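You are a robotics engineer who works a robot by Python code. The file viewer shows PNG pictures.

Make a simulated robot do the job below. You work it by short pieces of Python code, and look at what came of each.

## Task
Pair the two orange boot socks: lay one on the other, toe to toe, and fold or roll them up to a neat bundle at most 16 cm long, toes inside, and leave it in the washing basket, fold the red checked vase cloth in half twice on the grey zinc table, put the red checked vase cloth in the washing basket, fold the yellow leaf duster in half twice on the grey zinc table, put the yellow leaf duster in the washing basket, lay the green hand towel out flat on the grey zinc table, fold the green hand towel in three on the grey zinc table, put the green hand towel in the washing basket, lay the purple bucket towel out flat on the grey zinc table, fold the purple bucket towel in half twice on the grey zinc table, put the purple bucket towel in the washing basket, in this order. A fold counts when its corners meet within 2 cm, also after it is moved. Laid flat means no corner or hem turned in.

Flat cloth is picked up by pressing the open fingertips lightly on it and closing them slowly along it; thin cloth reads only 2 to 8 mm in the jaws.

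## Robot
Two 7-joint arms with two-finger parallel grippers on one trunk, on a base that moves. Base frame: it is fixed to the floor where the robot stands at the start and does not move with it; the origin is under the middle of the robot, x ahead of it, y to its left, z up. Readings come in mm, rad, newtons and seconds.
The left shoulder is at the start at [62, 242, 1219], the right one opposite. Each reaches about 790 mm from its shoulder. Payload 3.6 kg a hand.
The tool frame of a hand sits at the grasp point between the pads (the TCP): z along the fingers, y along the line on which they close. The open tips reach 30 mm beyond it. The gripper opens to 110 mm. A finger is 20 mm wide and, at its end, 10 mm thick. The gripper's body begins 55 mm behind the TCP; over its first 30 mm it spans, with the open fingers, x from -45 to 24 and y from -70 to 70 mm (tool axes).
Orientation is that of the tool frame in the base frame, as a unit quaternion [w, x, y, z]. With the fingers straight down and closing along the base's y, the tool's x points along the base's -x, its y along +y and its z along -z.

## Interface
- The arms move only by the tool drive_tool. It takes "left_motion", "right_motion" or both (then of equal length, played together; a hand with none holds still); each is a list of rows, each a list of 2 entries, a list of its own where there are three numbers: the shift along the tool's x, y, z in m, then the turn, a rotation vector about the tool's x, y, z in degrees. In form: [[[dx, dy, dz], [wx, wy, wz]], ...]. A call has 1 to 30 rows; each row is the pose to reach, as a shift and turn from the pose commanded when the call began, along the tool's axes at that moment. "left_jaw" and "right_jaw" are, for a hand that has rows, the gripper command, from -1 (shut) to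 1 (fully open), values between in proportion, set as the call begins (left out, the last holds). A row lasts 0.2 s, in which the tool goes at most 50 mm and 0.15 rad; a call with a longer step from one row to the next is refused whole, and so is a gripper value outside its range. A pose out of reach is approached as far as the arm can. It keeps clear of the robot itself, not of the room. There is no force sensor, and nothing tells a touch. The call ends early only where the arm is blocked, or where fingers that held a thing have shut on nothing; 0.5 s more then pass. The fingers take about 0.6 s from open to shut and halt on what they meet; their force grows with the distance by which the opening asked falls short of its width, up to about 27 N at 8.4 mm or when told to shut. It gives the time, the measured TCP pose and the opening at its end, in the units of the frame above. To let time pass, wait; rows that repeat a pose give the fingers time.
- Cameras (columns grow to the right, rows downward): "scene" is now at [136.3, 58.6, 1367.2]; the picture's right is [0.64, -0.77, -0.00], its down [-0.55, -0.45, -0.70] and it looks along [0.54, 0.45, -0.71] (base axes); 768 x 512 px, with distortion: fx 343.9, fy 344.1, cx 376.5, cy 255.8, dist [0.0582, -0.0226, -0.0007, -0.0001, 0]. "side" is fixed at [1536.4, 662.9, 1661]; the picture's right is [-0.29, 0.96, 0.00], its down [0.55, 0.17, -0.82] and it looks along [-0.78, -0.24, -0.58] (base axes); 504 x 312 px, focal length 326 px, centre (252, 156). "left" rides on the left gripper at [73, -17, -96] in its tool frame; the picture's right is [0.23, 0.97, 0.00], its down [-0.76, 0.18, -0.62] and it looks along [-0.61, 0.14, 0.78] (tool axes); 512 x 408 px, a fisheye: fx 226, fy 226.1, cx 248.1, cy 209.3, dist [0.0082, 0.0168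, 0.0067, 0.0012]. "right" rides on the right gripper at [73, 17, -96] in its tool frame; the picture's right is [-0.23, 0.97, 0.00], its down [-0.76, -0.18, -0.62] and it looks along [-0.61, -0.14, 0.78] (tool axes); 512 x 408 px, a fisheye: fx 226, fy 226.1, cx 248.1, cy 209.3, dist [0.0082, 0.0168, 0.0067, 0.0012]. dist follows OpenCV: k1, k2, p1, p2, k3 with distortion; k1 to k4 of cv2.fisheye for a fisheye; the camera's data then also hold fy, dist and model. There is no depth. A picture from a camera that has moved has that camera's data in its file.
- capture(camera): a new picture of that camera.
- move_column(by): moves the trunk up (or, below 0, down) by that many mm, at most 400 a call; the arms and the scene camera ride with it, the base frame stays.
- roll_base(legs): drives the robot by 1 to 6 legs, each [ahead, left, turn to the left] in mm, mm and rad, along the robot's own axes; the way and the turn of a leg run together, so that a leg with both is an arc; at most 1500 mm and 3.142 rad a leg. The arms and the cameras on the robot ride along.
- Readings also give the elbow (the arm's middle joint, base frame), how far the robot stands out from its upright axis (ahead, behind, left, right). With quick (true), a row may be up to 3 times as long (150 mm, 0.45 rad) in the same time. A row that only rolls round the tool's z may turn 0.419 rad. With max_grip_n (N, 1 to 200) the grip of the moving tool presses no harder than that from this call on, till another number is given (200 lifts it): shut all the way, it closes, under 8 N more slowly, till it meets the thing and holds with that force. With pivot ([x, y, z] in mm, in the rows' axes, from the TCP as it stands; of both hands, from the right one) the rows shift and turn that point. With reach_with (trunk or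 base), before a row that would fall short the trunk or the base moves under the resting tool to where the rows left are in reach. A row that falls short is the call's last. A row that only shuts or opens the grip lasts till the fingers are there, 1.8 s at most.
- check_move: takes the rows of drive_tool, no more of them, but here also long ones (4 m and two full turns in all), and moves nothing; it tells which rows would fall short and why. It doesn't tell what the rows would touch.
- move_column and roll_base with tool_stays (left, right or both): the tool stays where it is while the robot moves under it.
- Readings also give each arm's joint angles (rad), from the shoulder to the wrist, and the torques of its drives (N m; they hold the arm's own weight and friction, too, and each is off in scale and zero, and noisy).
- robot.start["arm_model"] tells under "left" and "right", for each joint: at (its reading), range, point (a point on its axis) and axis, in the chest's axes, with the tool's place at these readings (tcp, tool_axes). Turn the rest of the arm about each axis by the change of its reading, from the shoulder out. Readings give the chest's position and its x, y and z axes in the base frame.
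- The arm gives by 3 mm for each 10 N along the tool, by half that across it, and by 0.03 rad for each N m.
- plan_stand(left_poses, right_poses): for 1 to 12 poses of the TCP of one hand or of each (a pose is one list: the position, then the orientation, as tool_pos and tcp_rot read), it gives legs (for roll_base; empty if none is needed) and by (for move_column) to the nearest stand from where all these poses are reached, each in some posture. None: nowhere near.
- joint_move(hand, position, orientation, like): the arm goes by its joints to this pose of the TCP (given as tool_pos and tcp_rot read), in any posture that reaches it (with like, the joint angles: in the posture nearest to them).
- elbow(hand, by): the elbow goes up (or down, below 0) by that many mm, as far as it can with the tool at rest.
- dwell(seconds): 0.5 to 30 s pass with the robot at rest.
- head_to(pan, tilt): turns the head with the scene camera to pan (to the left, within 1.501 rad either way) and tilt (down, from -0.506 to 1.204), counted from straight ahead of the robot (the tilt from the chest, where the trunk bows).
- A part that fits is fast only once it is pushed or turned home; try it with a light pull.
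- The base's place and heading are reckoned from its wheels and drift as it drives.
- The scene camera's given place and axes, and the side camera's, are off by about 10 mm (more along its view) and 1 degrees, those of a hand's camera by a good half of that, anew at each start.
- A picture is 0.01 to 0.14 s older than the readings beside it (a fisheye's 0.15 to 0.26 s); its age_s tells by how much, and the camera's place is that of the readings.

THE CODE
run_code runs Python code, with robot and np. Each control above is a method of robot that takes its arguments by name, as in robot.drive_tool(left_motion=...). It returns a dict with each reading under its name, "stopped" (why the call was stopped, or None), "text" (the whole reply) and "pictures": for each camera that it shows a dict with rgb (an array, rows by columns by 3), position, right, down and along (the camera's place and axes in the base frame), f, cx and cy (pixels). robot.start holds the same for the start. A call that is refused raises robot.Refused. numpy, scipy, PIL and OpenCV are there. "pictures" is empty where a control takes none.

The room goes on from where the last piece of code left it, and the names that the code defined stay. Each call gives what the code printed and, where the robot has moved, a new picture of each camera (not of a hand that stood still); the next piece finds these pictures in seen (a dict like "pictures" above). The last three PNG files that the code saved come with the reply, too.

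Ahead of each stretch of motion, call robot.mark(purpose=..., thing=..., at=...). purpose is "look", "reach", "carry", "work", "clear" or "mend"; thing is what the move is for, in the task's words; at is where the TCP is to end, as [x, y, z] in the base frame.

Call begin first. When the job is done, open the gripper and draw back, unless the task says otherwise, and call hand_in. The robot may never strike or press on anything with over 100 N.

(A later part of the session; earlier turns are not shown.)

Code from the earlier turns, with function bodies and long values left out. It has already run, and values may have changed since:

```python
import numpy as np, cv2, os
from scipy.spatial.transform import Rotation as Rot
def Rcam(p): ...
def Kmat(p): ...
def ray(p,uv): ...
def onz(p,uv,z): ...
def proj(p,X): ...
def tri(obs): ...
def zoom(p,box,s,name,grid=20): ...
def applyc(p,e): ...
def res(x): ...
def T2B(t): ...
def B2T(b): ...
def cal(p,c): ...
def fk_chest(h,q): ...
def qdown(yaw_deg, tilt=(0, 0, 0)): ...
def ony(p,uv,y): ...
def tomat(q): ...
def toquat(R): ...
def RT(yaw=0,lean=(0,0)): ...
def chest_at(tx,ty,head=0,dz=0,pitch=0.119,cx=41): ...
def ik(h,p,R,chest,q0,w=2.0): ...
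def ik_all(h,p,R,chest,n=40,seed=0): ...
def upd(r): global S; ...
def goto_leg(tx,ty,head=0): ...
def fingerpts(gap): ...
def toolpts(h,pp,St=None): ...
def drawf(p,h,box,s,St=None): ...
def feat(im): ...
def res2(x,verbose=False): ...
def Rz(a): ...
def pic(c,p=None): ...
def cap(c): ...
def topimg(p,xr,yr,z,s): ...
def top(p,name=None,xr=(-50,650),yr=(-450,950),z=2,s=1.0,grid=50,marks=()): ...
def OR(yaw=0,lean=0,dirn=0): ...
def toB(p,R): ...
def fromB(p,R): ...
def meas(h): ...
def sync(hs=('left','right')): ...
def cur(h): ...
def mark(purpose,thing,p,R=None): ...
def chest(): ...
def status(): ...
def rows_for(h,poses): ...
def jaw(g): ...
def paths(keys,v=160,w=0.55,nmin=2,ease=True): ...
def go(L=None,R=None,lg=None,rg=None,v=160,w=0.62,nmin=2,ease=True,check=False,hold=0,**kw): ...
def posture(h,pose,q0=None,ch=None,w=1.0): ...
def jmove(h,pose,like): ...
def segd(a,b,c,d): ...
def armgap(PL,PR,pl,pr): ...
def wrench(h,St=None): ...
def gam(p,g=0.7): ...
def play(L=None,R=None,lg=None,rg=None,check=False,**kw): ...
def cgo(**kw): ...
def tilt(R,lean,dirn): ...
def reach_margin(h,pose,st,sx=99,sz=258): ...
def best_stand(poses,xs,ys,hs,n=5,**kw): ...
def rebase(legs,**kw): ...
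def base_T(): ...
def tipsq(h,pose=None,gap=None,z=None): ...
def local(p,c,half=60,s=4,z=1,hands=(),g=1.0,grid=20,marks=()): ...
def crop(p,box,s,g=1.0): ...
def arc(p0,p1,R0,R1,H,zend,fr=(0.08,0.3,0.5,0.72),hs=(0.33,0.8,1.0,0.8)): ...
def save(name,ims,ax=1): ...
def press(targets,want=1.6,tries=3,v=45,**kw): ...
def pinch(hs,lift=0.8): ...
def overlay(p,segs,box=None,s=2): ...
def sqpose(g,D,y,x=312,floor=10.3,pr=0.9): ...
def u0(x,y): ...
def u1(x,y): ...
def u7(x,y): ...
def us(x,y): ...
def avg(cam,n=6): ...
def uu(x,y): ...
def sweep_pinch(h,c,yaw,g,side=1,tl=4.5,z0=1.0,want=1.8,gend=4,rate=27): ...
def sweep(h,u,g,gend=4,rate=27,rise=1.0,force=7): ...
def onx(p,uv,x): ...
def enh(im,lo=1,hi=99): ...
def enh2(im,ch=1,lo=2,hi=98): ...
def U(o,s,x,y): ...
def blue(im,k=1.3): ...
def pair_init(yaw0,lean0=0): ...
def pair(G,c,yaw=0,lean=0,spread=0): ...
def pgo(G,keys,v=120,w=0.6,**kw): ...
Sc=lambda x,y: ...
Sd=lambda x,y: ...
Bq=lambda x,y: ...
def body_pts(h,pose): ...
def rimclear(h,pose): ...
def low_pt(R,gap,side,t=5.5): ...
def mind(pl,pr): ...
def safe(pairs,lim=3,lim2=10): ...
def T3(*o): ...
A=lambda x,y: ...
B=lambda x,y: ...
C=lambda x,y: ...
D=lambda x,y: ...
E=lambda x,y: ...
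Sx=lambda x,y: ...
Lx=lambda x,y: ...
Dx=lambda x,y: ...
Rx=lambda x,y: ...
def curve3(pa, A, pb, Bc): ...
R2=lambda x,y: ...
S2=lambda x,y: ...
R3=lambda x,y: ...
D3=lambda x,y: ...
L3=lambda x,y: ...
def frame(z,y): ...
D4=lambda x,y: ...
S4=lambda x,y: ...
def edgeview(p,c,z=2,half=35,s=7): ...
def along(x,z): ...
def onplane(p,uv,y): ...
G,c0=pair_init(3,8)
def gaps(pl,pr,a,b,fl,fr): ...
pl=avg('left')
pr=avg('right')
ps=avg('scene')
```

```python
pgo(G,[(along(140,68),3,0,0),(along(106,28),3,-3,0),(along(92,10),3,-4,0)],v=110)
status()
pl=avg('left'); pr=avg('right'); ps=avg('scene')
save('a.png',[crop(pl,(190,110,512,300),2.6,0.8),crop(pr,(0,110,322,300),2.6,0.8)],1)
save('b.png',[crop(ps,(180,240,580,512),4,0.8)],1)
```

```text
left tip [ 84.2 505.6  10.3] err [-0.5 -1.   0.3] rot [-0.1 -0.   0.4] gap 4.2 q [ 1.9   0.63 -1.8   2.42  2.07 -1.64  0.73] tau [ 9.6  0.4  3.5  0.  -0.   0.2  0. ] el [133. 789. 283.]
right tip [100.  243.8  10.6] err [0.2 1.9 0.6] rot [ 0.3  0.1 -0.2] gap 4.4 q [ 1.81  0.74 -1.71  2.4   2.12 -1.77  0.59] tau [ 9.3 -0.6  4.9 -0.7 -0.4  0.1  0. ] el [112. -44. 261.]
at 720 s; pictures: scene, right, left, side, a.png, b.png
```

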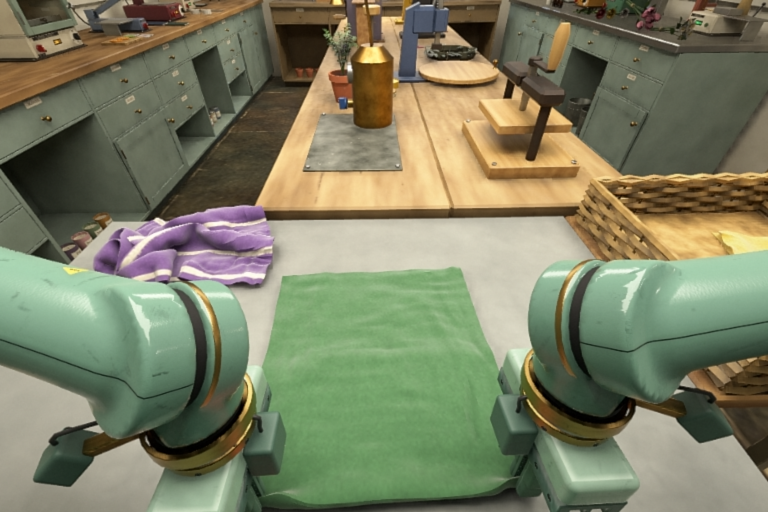

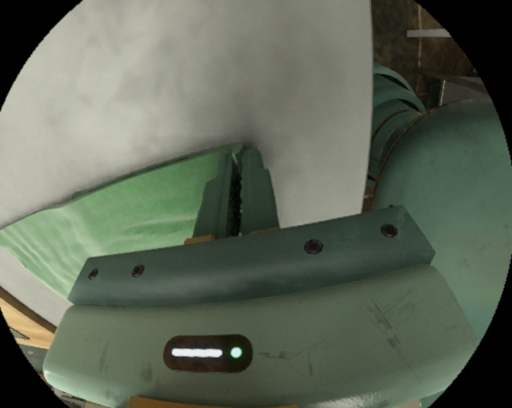

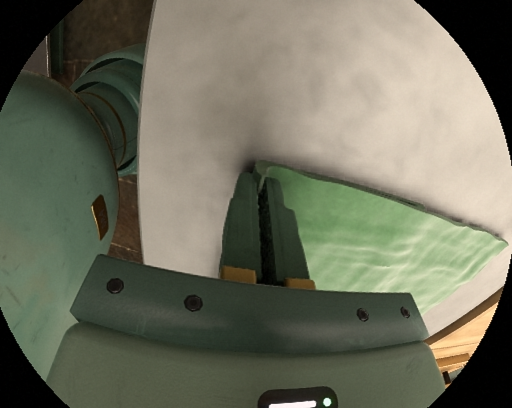

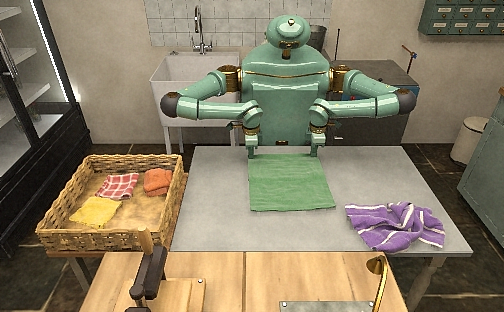

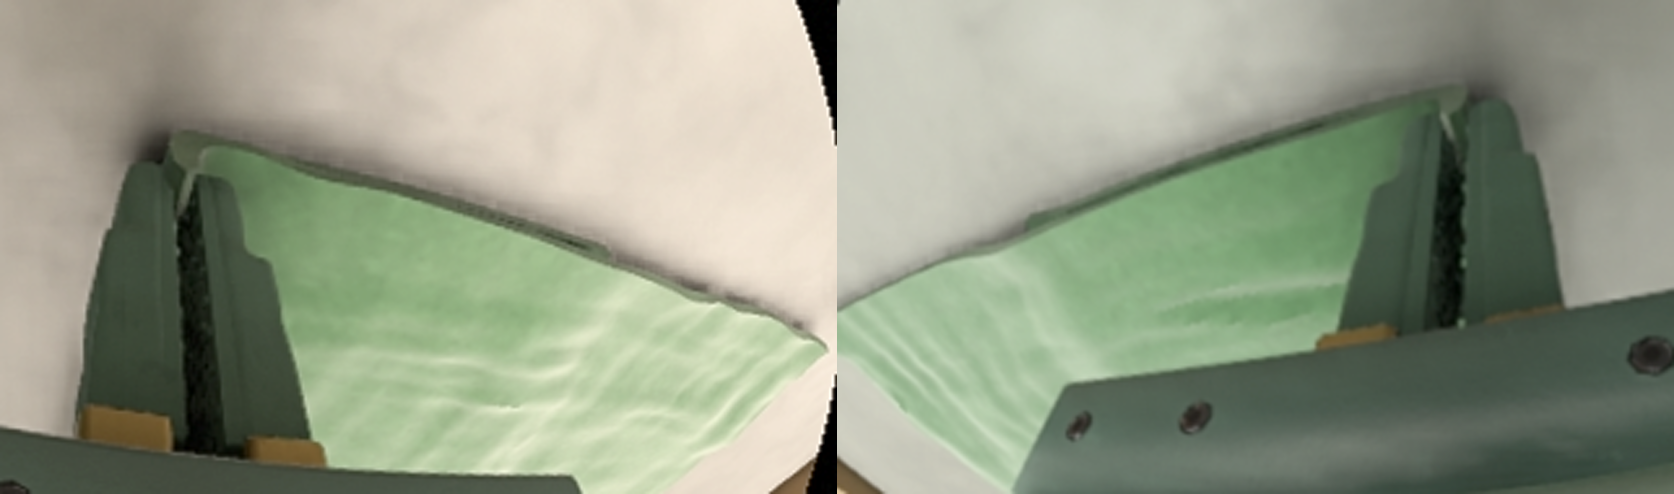

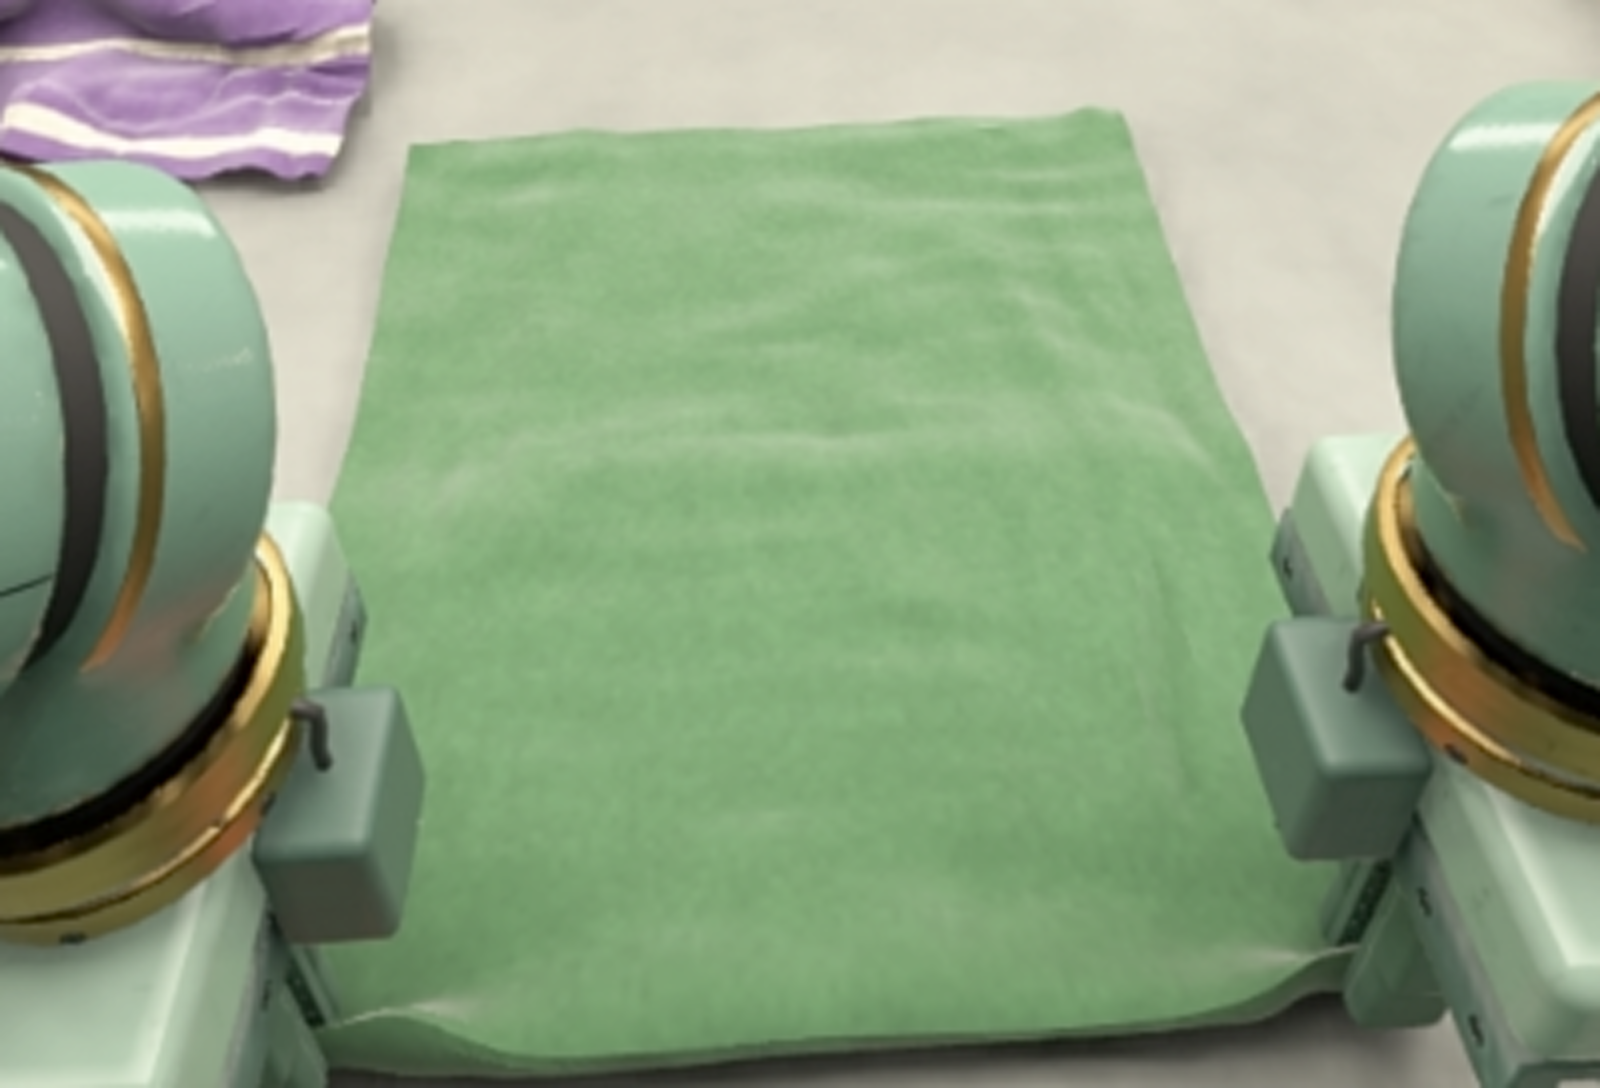

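```python
print(onz(pl,U((190,110),2.6,608,250),3),onz(pr,U((0,110),2.6,1031-837,216),3),onz(pl,U((190,110),2.6,828,350),10))
```

```text
[[218.37001636 530.6854438    3.        ]] [[236.11900336 232.1262769    3.        ]] [[387.48901679 536.58304855  10.        ]]
at 720 s; pictures: none, as the robot has not moved
```

```python
mark('clear','green hand towel',pair(G,along(93,45),3,-4,0)[0][0])
P=pair(G,along(92,10),3,-4,0)
play(L=[P[0]]*2,R=[P[1]]*2,lg=30,rg=30)
mark('reach','green hand towel',pair(G,along(231,40),3,-3,0)[0][0])
pgo(G,[(along(92,42),3,-4,0),(along(130,62),3,-3,0),(along(205,58),3,-3,0),(along(231,40),3,-3,0)],v=140,lg=40,rg=40)
status()
pl=avg('left'); pr=avg('right'); ps=avg('scene'); pd=avg('side')
save('a.png',[crop(pl,(60,60,460,300),2.1,0.8),crop(pr,(50,60,450,300),2.1,0.8)],1)
save('b.png',[top(pl,xr=(50,430),yr=(460,570),z=4,s=3.5,grid=20),top(ps,xr=(50,430),yr=(260,510),z=6,s=3.5,grid=20),top(pr,xr=(50,430),yr=(195,305),z=4,s=3.5,grid=20)],1)
```

```text
left tip [223.6 513.   39.5] err [ 0.1 -0.5 -0.5] rot [0.3 0.  0.3] gap 40.0 q [ 1.92  0.61 -1.73  1.94  2.25 -1.77  0.32] tau [13.2  0.9  4.5  0.1 -0.1  0.1  0.2] el [136. 783. 291.]
right tip [239.8 249.8  39.4] err [ 1.1  1.2 -0.6] rot [ 0.2 -0.2 -0.2] gap 40.3 q [ 1.83  0.62 -1.62  1.88  2.26 -1.89  0.24] tau [13.5  0.1  7.7 -0.4 -0.2  0.1  0. ] el [133. -14. 269.]
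at 723 s; pictures: scene, right, left, side, a.png, b.png
```

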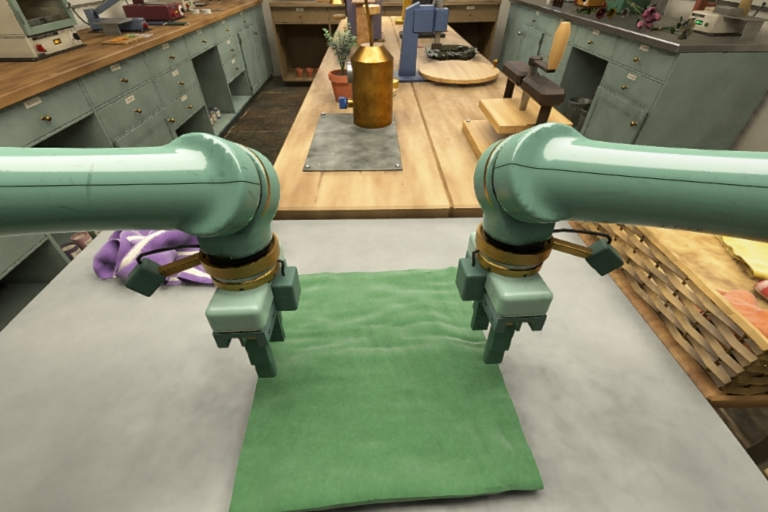

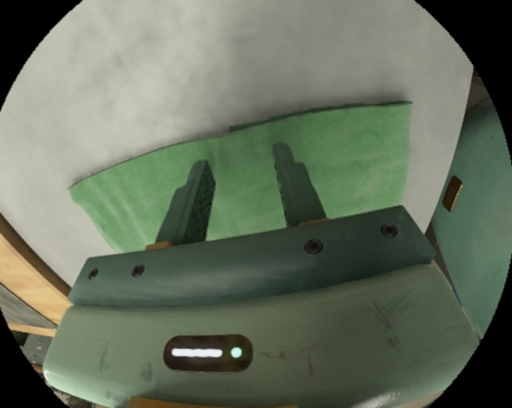

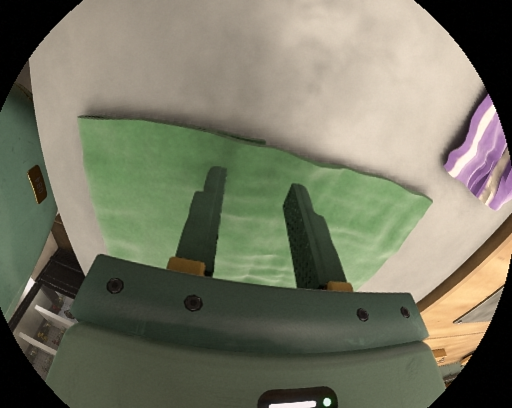

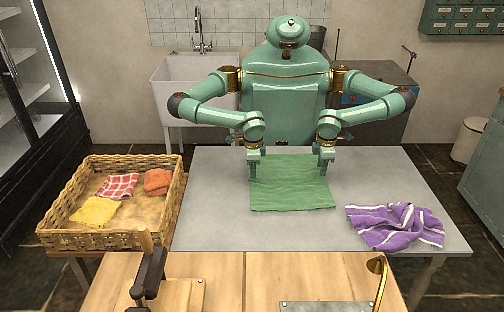

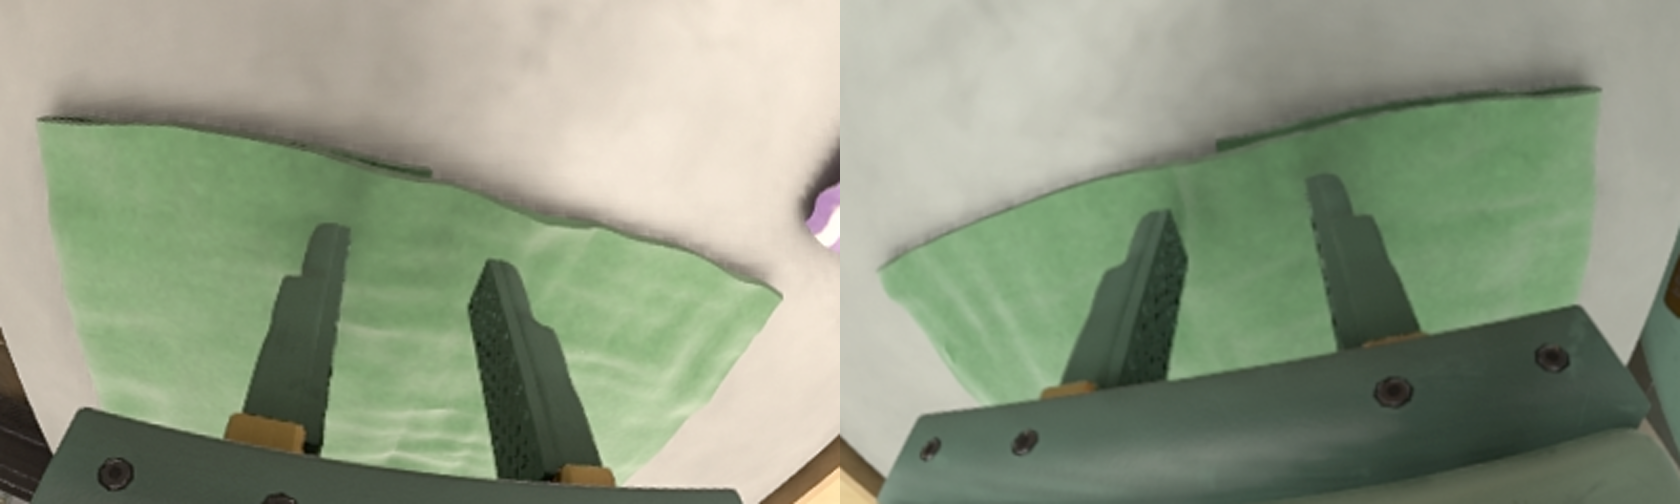

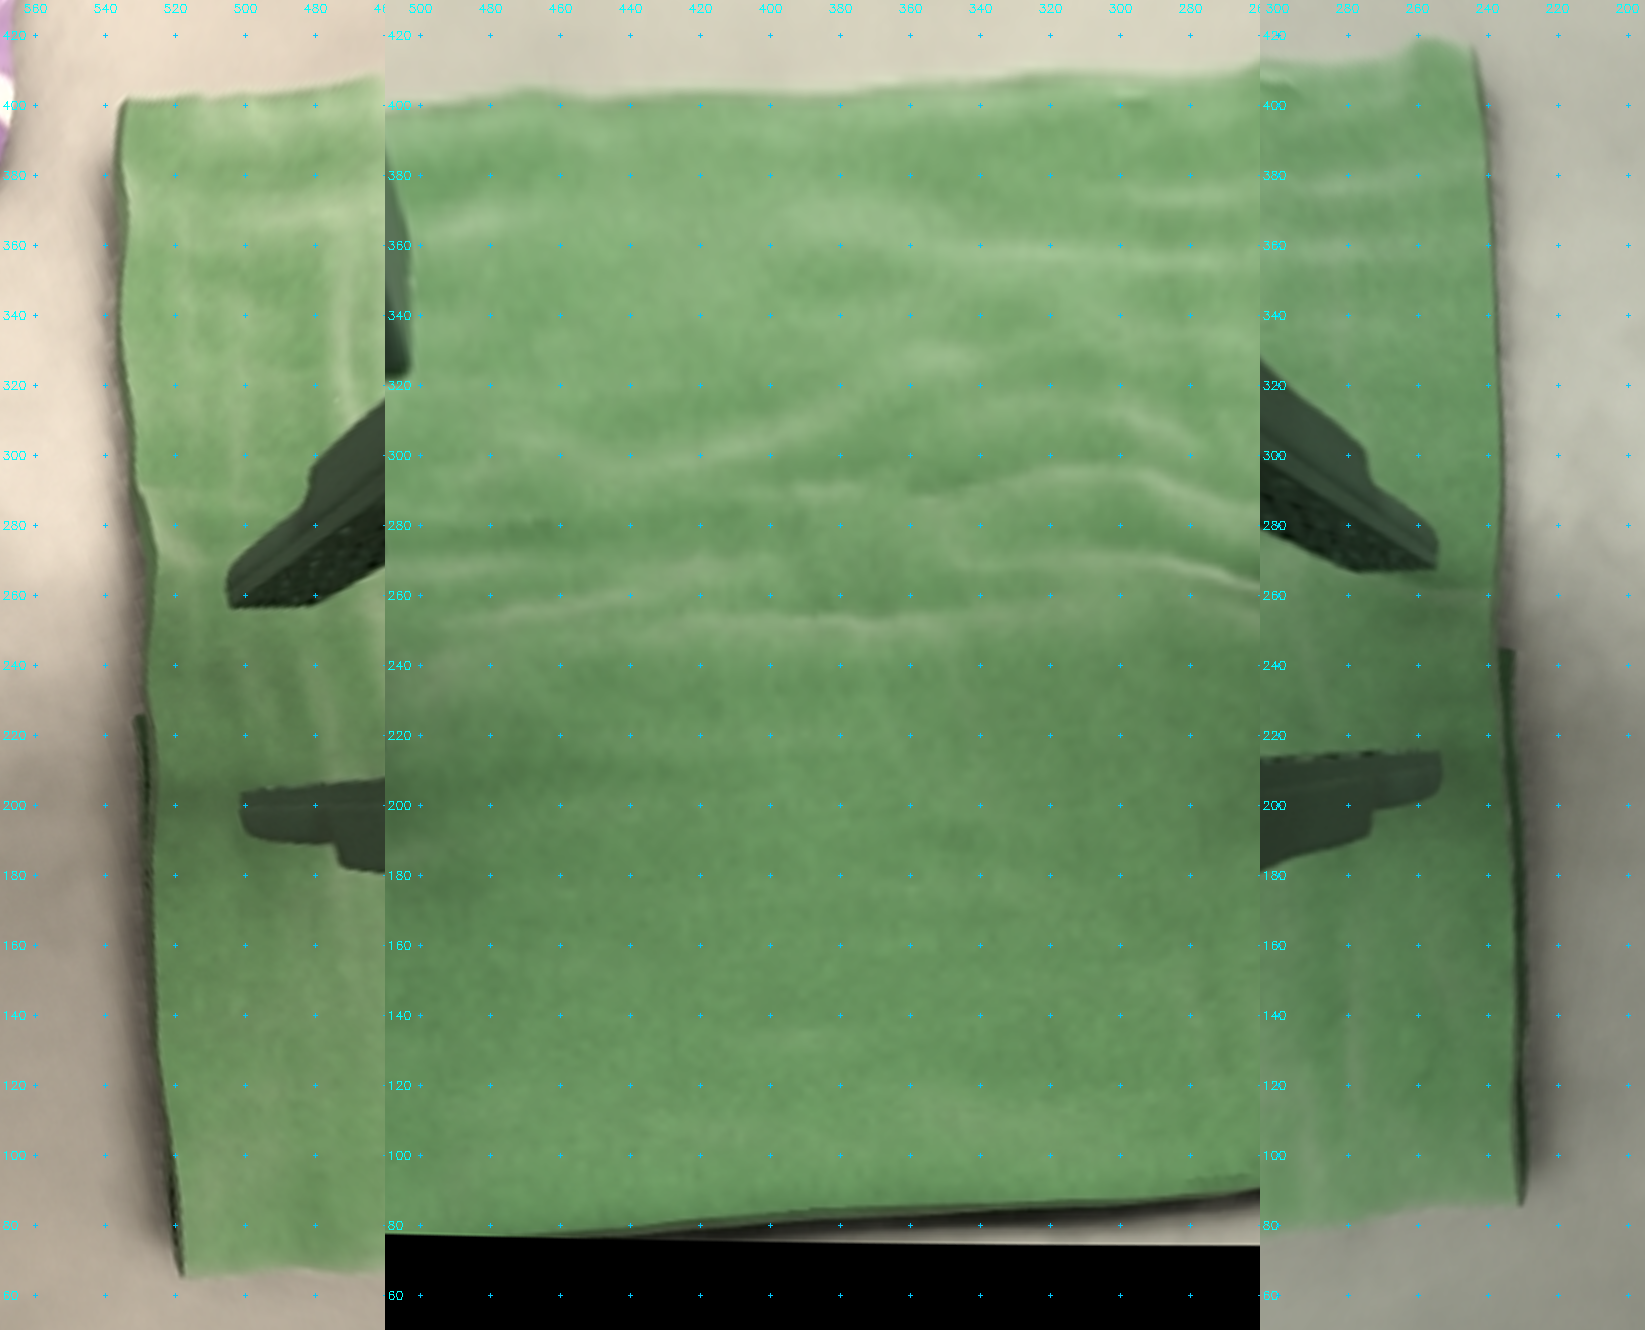

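```python
RL=OR(-90+4,-3,4); RR=OR(90+4,-3,4)
print(np.degrees(Rot.from_matrix(RL.T@cur('left')[1]).magnitude()),np.degrees(Rot.from_matrix(RR.T@cur('right')[1]).magnitude()))
mark('reach','green hand towel',np.array([225.5,513.5,4]),RL)
press({'left':([225.5,514],3.8,RL),'right':([244.5,250],3.8,RR)},want=2.2,lg=46,rg=46)
status()
pl=avg('left',4); pr=avg('right',4)
save('a.png',[crop(pl,(160,110,360,230),4,0.8),crop(pr,(140,95,340,215),4,0.8)],1)
```

```text
2.4300099297678495 1.779488596199093
z {'left': 3.8, 'right': 3.8} give {'left': 2.7, 'right': 3.1}
left tip [225.6 513.6   6.5] err [ 0.1 -0.4  2.7] rot [-0.1 -0.  -0.1] gap 46.0 q [ 1.84  0.61 -1.75  1.93  2.14 -1.71  0.33] tau [10.9  0.1  3.1 -0.4 -0.2 -0.   0. ] el [137. 783. 270.]
right tip [243.4 249.5   6.9] err [-1.1 -0.5  3.1] rot [-0.   0.1  0.1] gap 46.3 q [ 1.74  0.61 -1.62  1.86  2.15 -1.85  0.18] tau [11.8 -0.9  5.6 -0.3 -0.2  0.1 -0. ] el [135. -11. 247.]
at 724 s; pictures: scene, right, left, side, a.png
```

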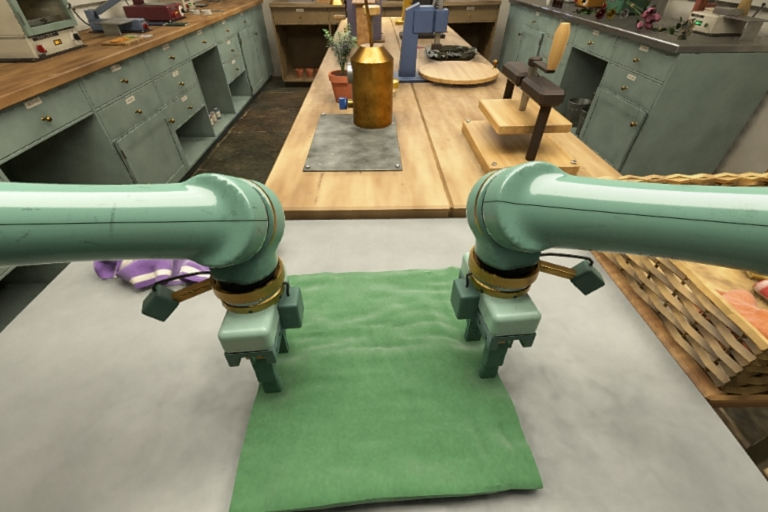

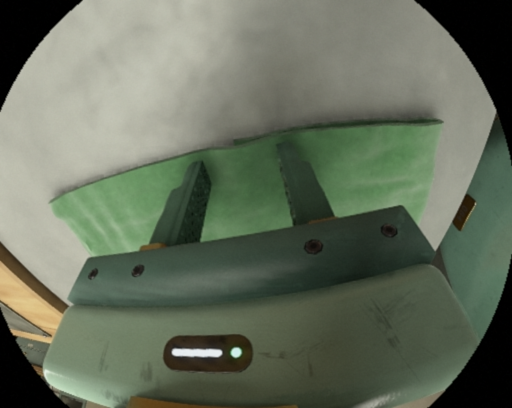

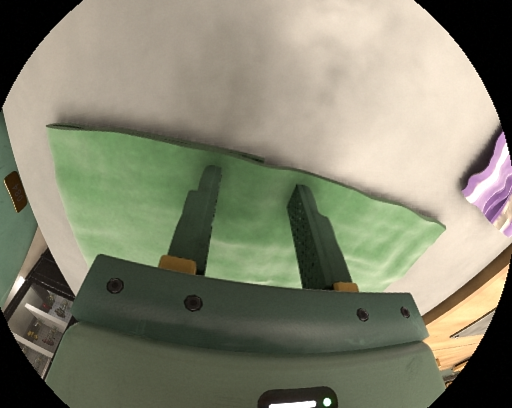

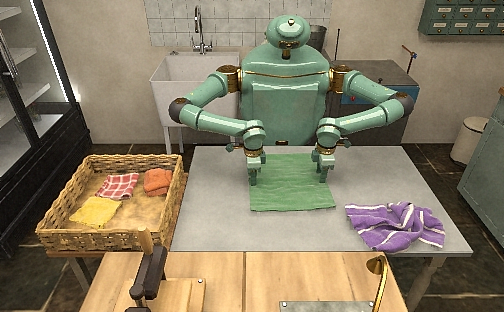

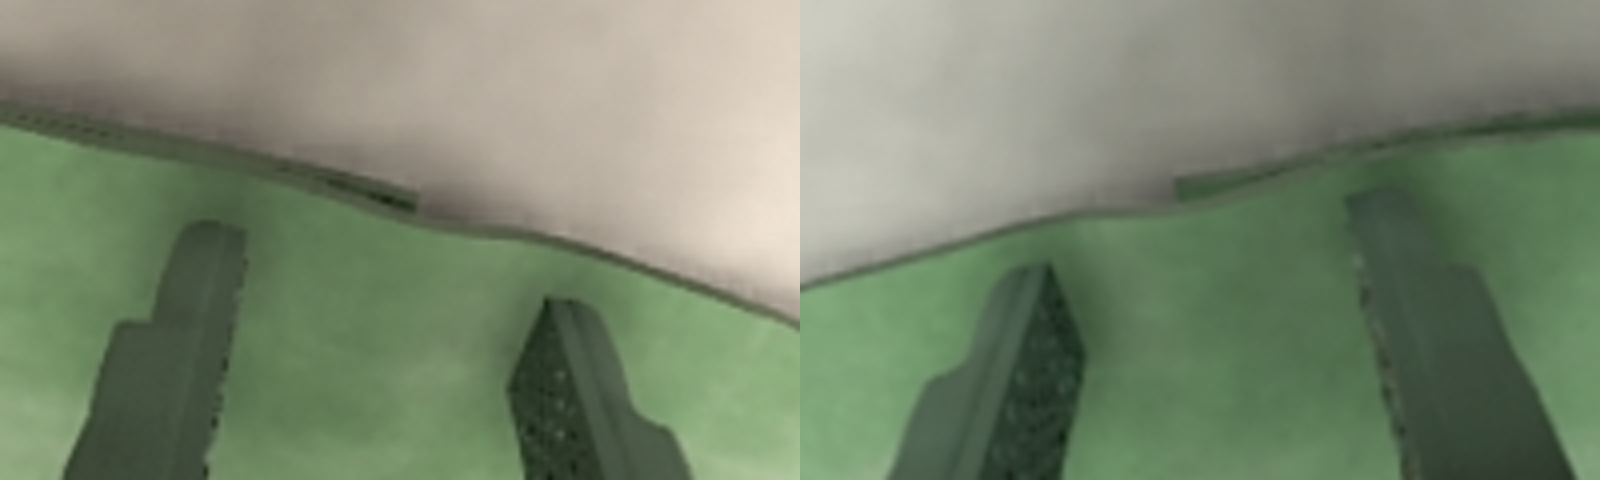

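```python
mark('work','green hand towel',np.array([225.5,513.5,4]),RL)
pinch(['left','right'],lift=1.0)
status()
pl=avg('left',4); pr=avg('right',4); ps=avg('scene',4)
save('a.png',[crop(pl,(210,125,320,225),7.5,0.6),crop(pr,(185,115,295,215),7.5,0.6)],1)
save('b.png',[top(pl,xr=(50,430),yr=(460,570),z=4,s=3,grid=20),top(ps,xr=(50,430),yr=(230,540),z=6,s=3,grid=20),top(pr,xr=(50,430),yr=(195,305),z=4,s=3,grid=20)],1)
```

```text
gaps {'left': 18.7, 'right': 15.6} {'left': 4.4, 'right': 7.8}
left tip [225.4 513.7   7.3] err [-0.1 -0.3  2.5] rot [-0.2  0.1 -0.1] gap 4.4 q [ 1.85  0.61 -1.75  1.93  2.15 -1.71  0.33] tau [11.   0.3  3.4  1.2  0.1  0.   0.1] el [137. 784. 271.]
right tip [244.4 250.6   7.6] err [-0.1  0.6  2.8] rot [-0.2  0.2  0. ] gap 7.8 q [ 1.75  0.61 -1.63  1.85  2.16 -1.85  0.18] tau [12.2 -0.7  5.5 -0.7 -0.3 -0.1  0. ] el [135. -11. 248.]
at 728 s; pictures: scene, right, left, side, a.png, b.png
```

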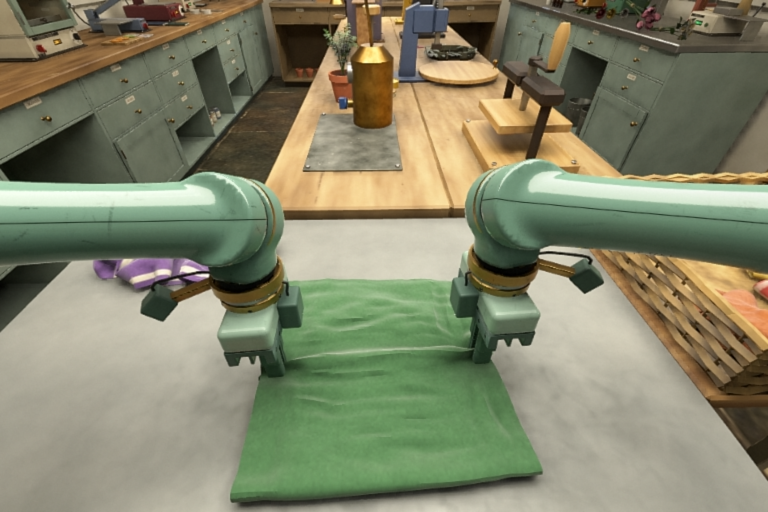

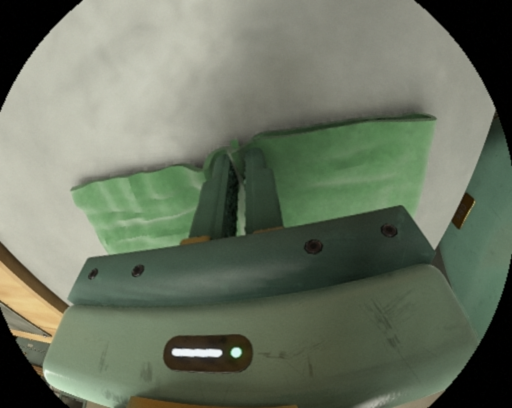

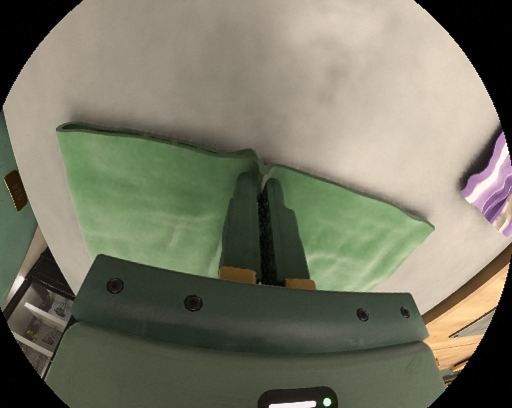

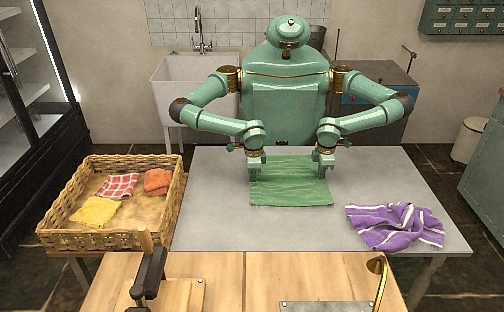

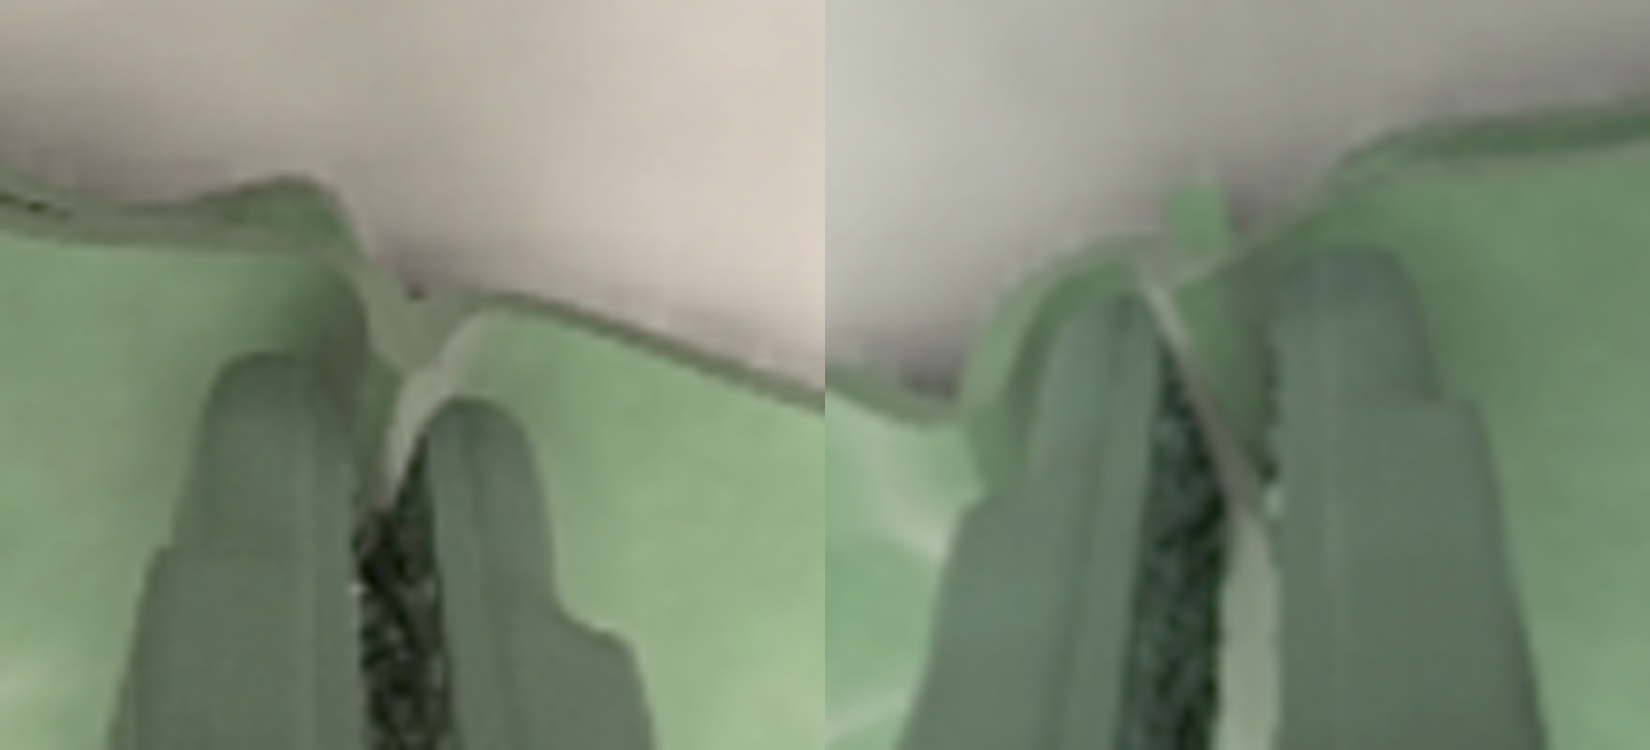

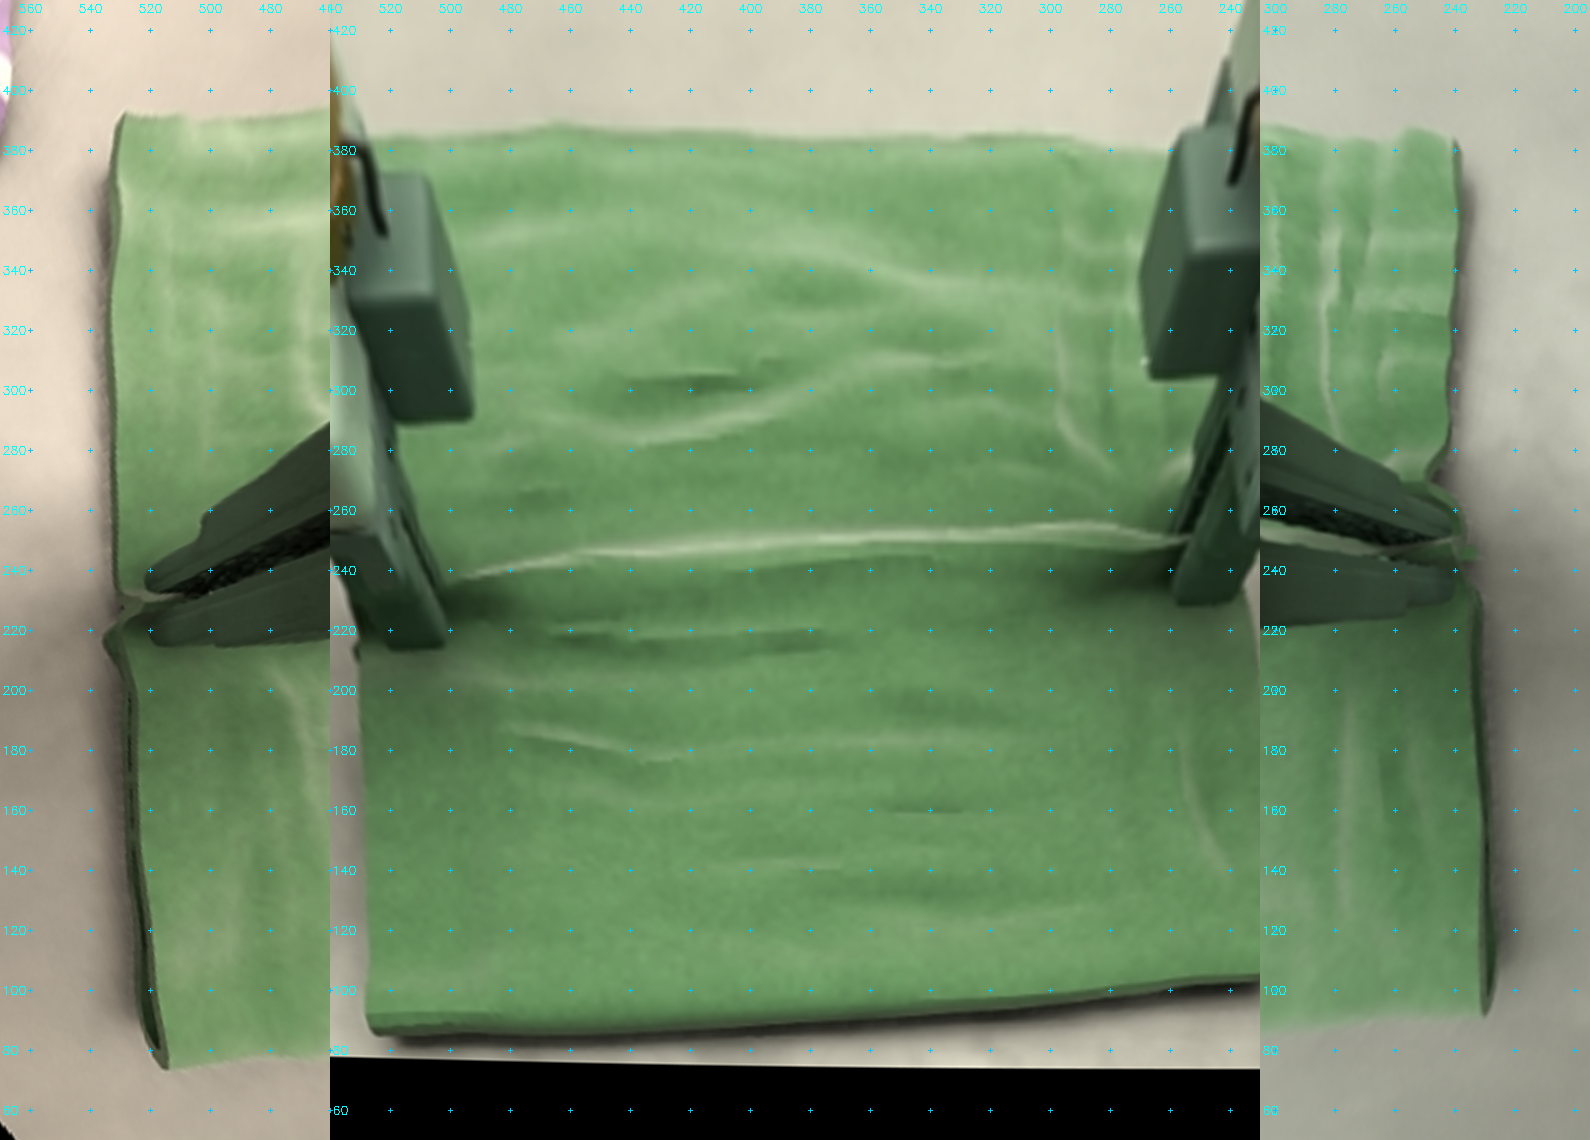

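```python
G,c0=pair_init(4,-3)
ax=np.array([np.cos(np.radians(3.4)),np.sin(np.radians(3.4)),0])
print(c0,G['d'])
mark('work','green hand towel',pair(G,along(130,175),4,0,0)[0][0])
pgo(G,[(along(c0[0]-3,32),4,-3,0)],v=60)
status()
pl=avg('left',4); pr=avg('right',4); ps=avg('scene',4)
save('a.png',[crop(pl,(200,105,330,215),6.3,0.55),crop(pr,(175,95,305,205),6.3,0.55)],1)
```

```text
[235.  382.    4.8] [ -0.26900394 132.34114113   0.        ]
left tip [222.5 513.5  32.2] err [ 0.  -0.4  0.2] rot [-0.1  0.1 -0.1] gap 4.4 q [ 1.91  0.62 -1.74  1.95  2.22 -1.75  0.35] tau [12.6  0.8  4.3 -0.1 -0.   0.   0.1] el [136. 784. 287.]
right tip [240.8 249.7  31.9] err [-0.7 -0.1 -0.1] rot [-0.3 -0.   0. ] gap 7.3 q [ 1.81  0.62 -1.62  1.88  2.23 -1.88  0.21] tau [13.9  0.1  7.5 -0.6 -0.2  0.  -0. ] el [134. -13. 264.]
at 730 s; pictures: scene, right, left, side, a.png
```

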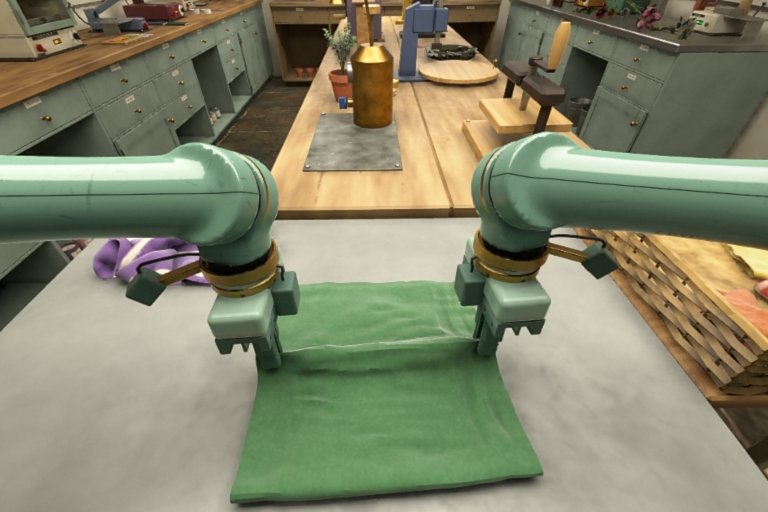

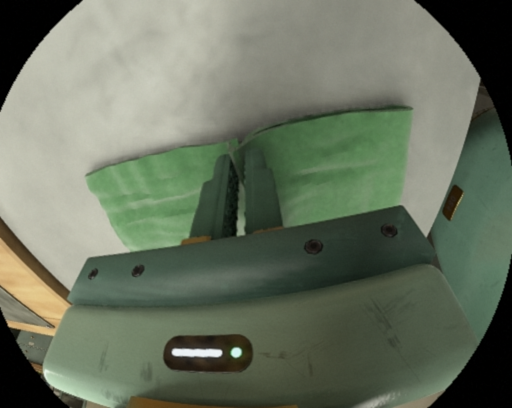

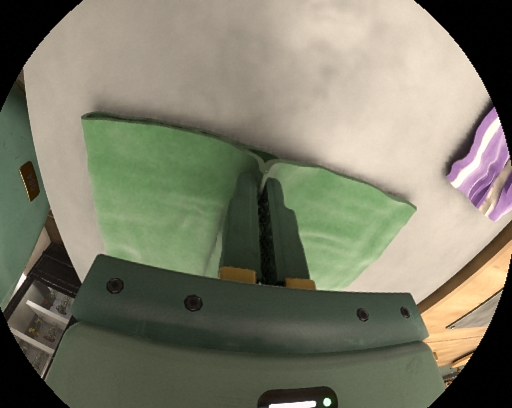

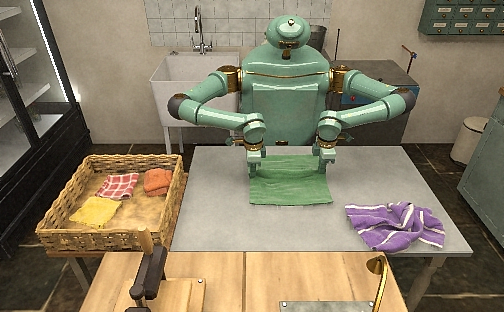

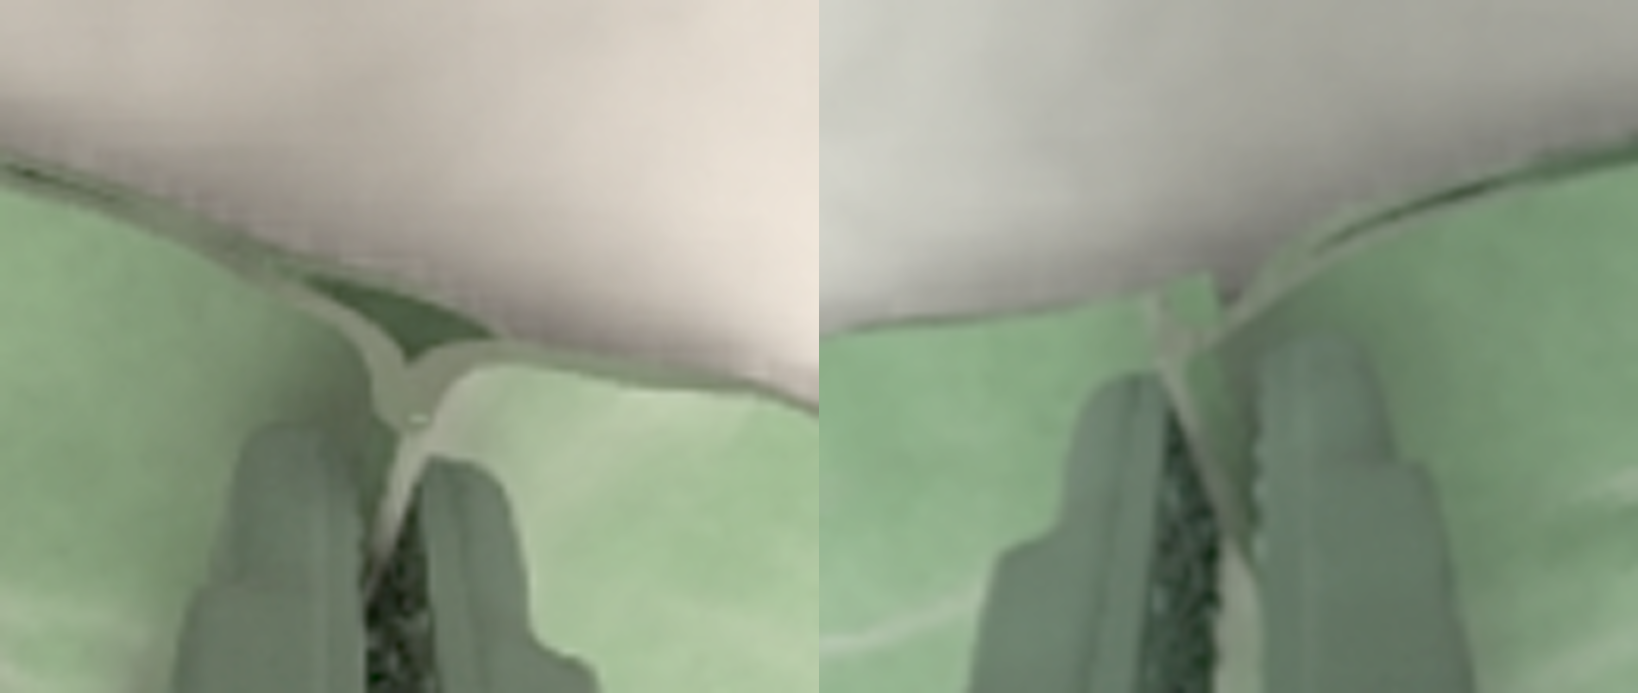

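```python
pR,RRc=cur('right'); pL,RLc=cur('left')
tgt=np.array([237.5,pR[1]-0.3,16.0])
mark('mend','green hand towel',tgt,RRc)
play(R=[(np.array([240,pR[1],24.0]),RRc),(tgt,RRc),(tgt,RRc),(tgt,RRc)],rg=28)
status()
pr=avg('right',4); ps=avg('scene',4); pd=avg('side',4)
save('a.png',[crop(pr,(160,100,330,215),6,0.55),crop(ps,(420,290,540,400),6,0.7)],1)
save('b.png',[top(pr,xr=(50,430),yr=(195,305),z=4,s=2.5,grid=20),crop(pd,(235,140,300,215),12,0.8)],1)
```

```text
left tip [222.6 513.6  32. ] err [ 0.1 -0.3  0. ] rot [-0.1  0.1 -0.1] gap 4.4 q [ 1.91  0.62 -1.74  1.95  2.22 -1.75  0.35] tau [12.6  0.3  4.2 -0.2  0.   0.1  0.1] el [136. 784. 287.]
right tip [237.5 249.3  16. ] err [-0.  -0.3  0. ] rot [-0.3 -0.   0. ] gap 28.6 q [ 1.78  0.62 -1.63  1.89  2.18 -1.86  0.21] tau [13.1 -0.6  7.5 -0.3 -0.2  0.1  0. ] el [133. -14. 254.]
at 730 s; pictures: scene, right, side, a.png, b.png
```

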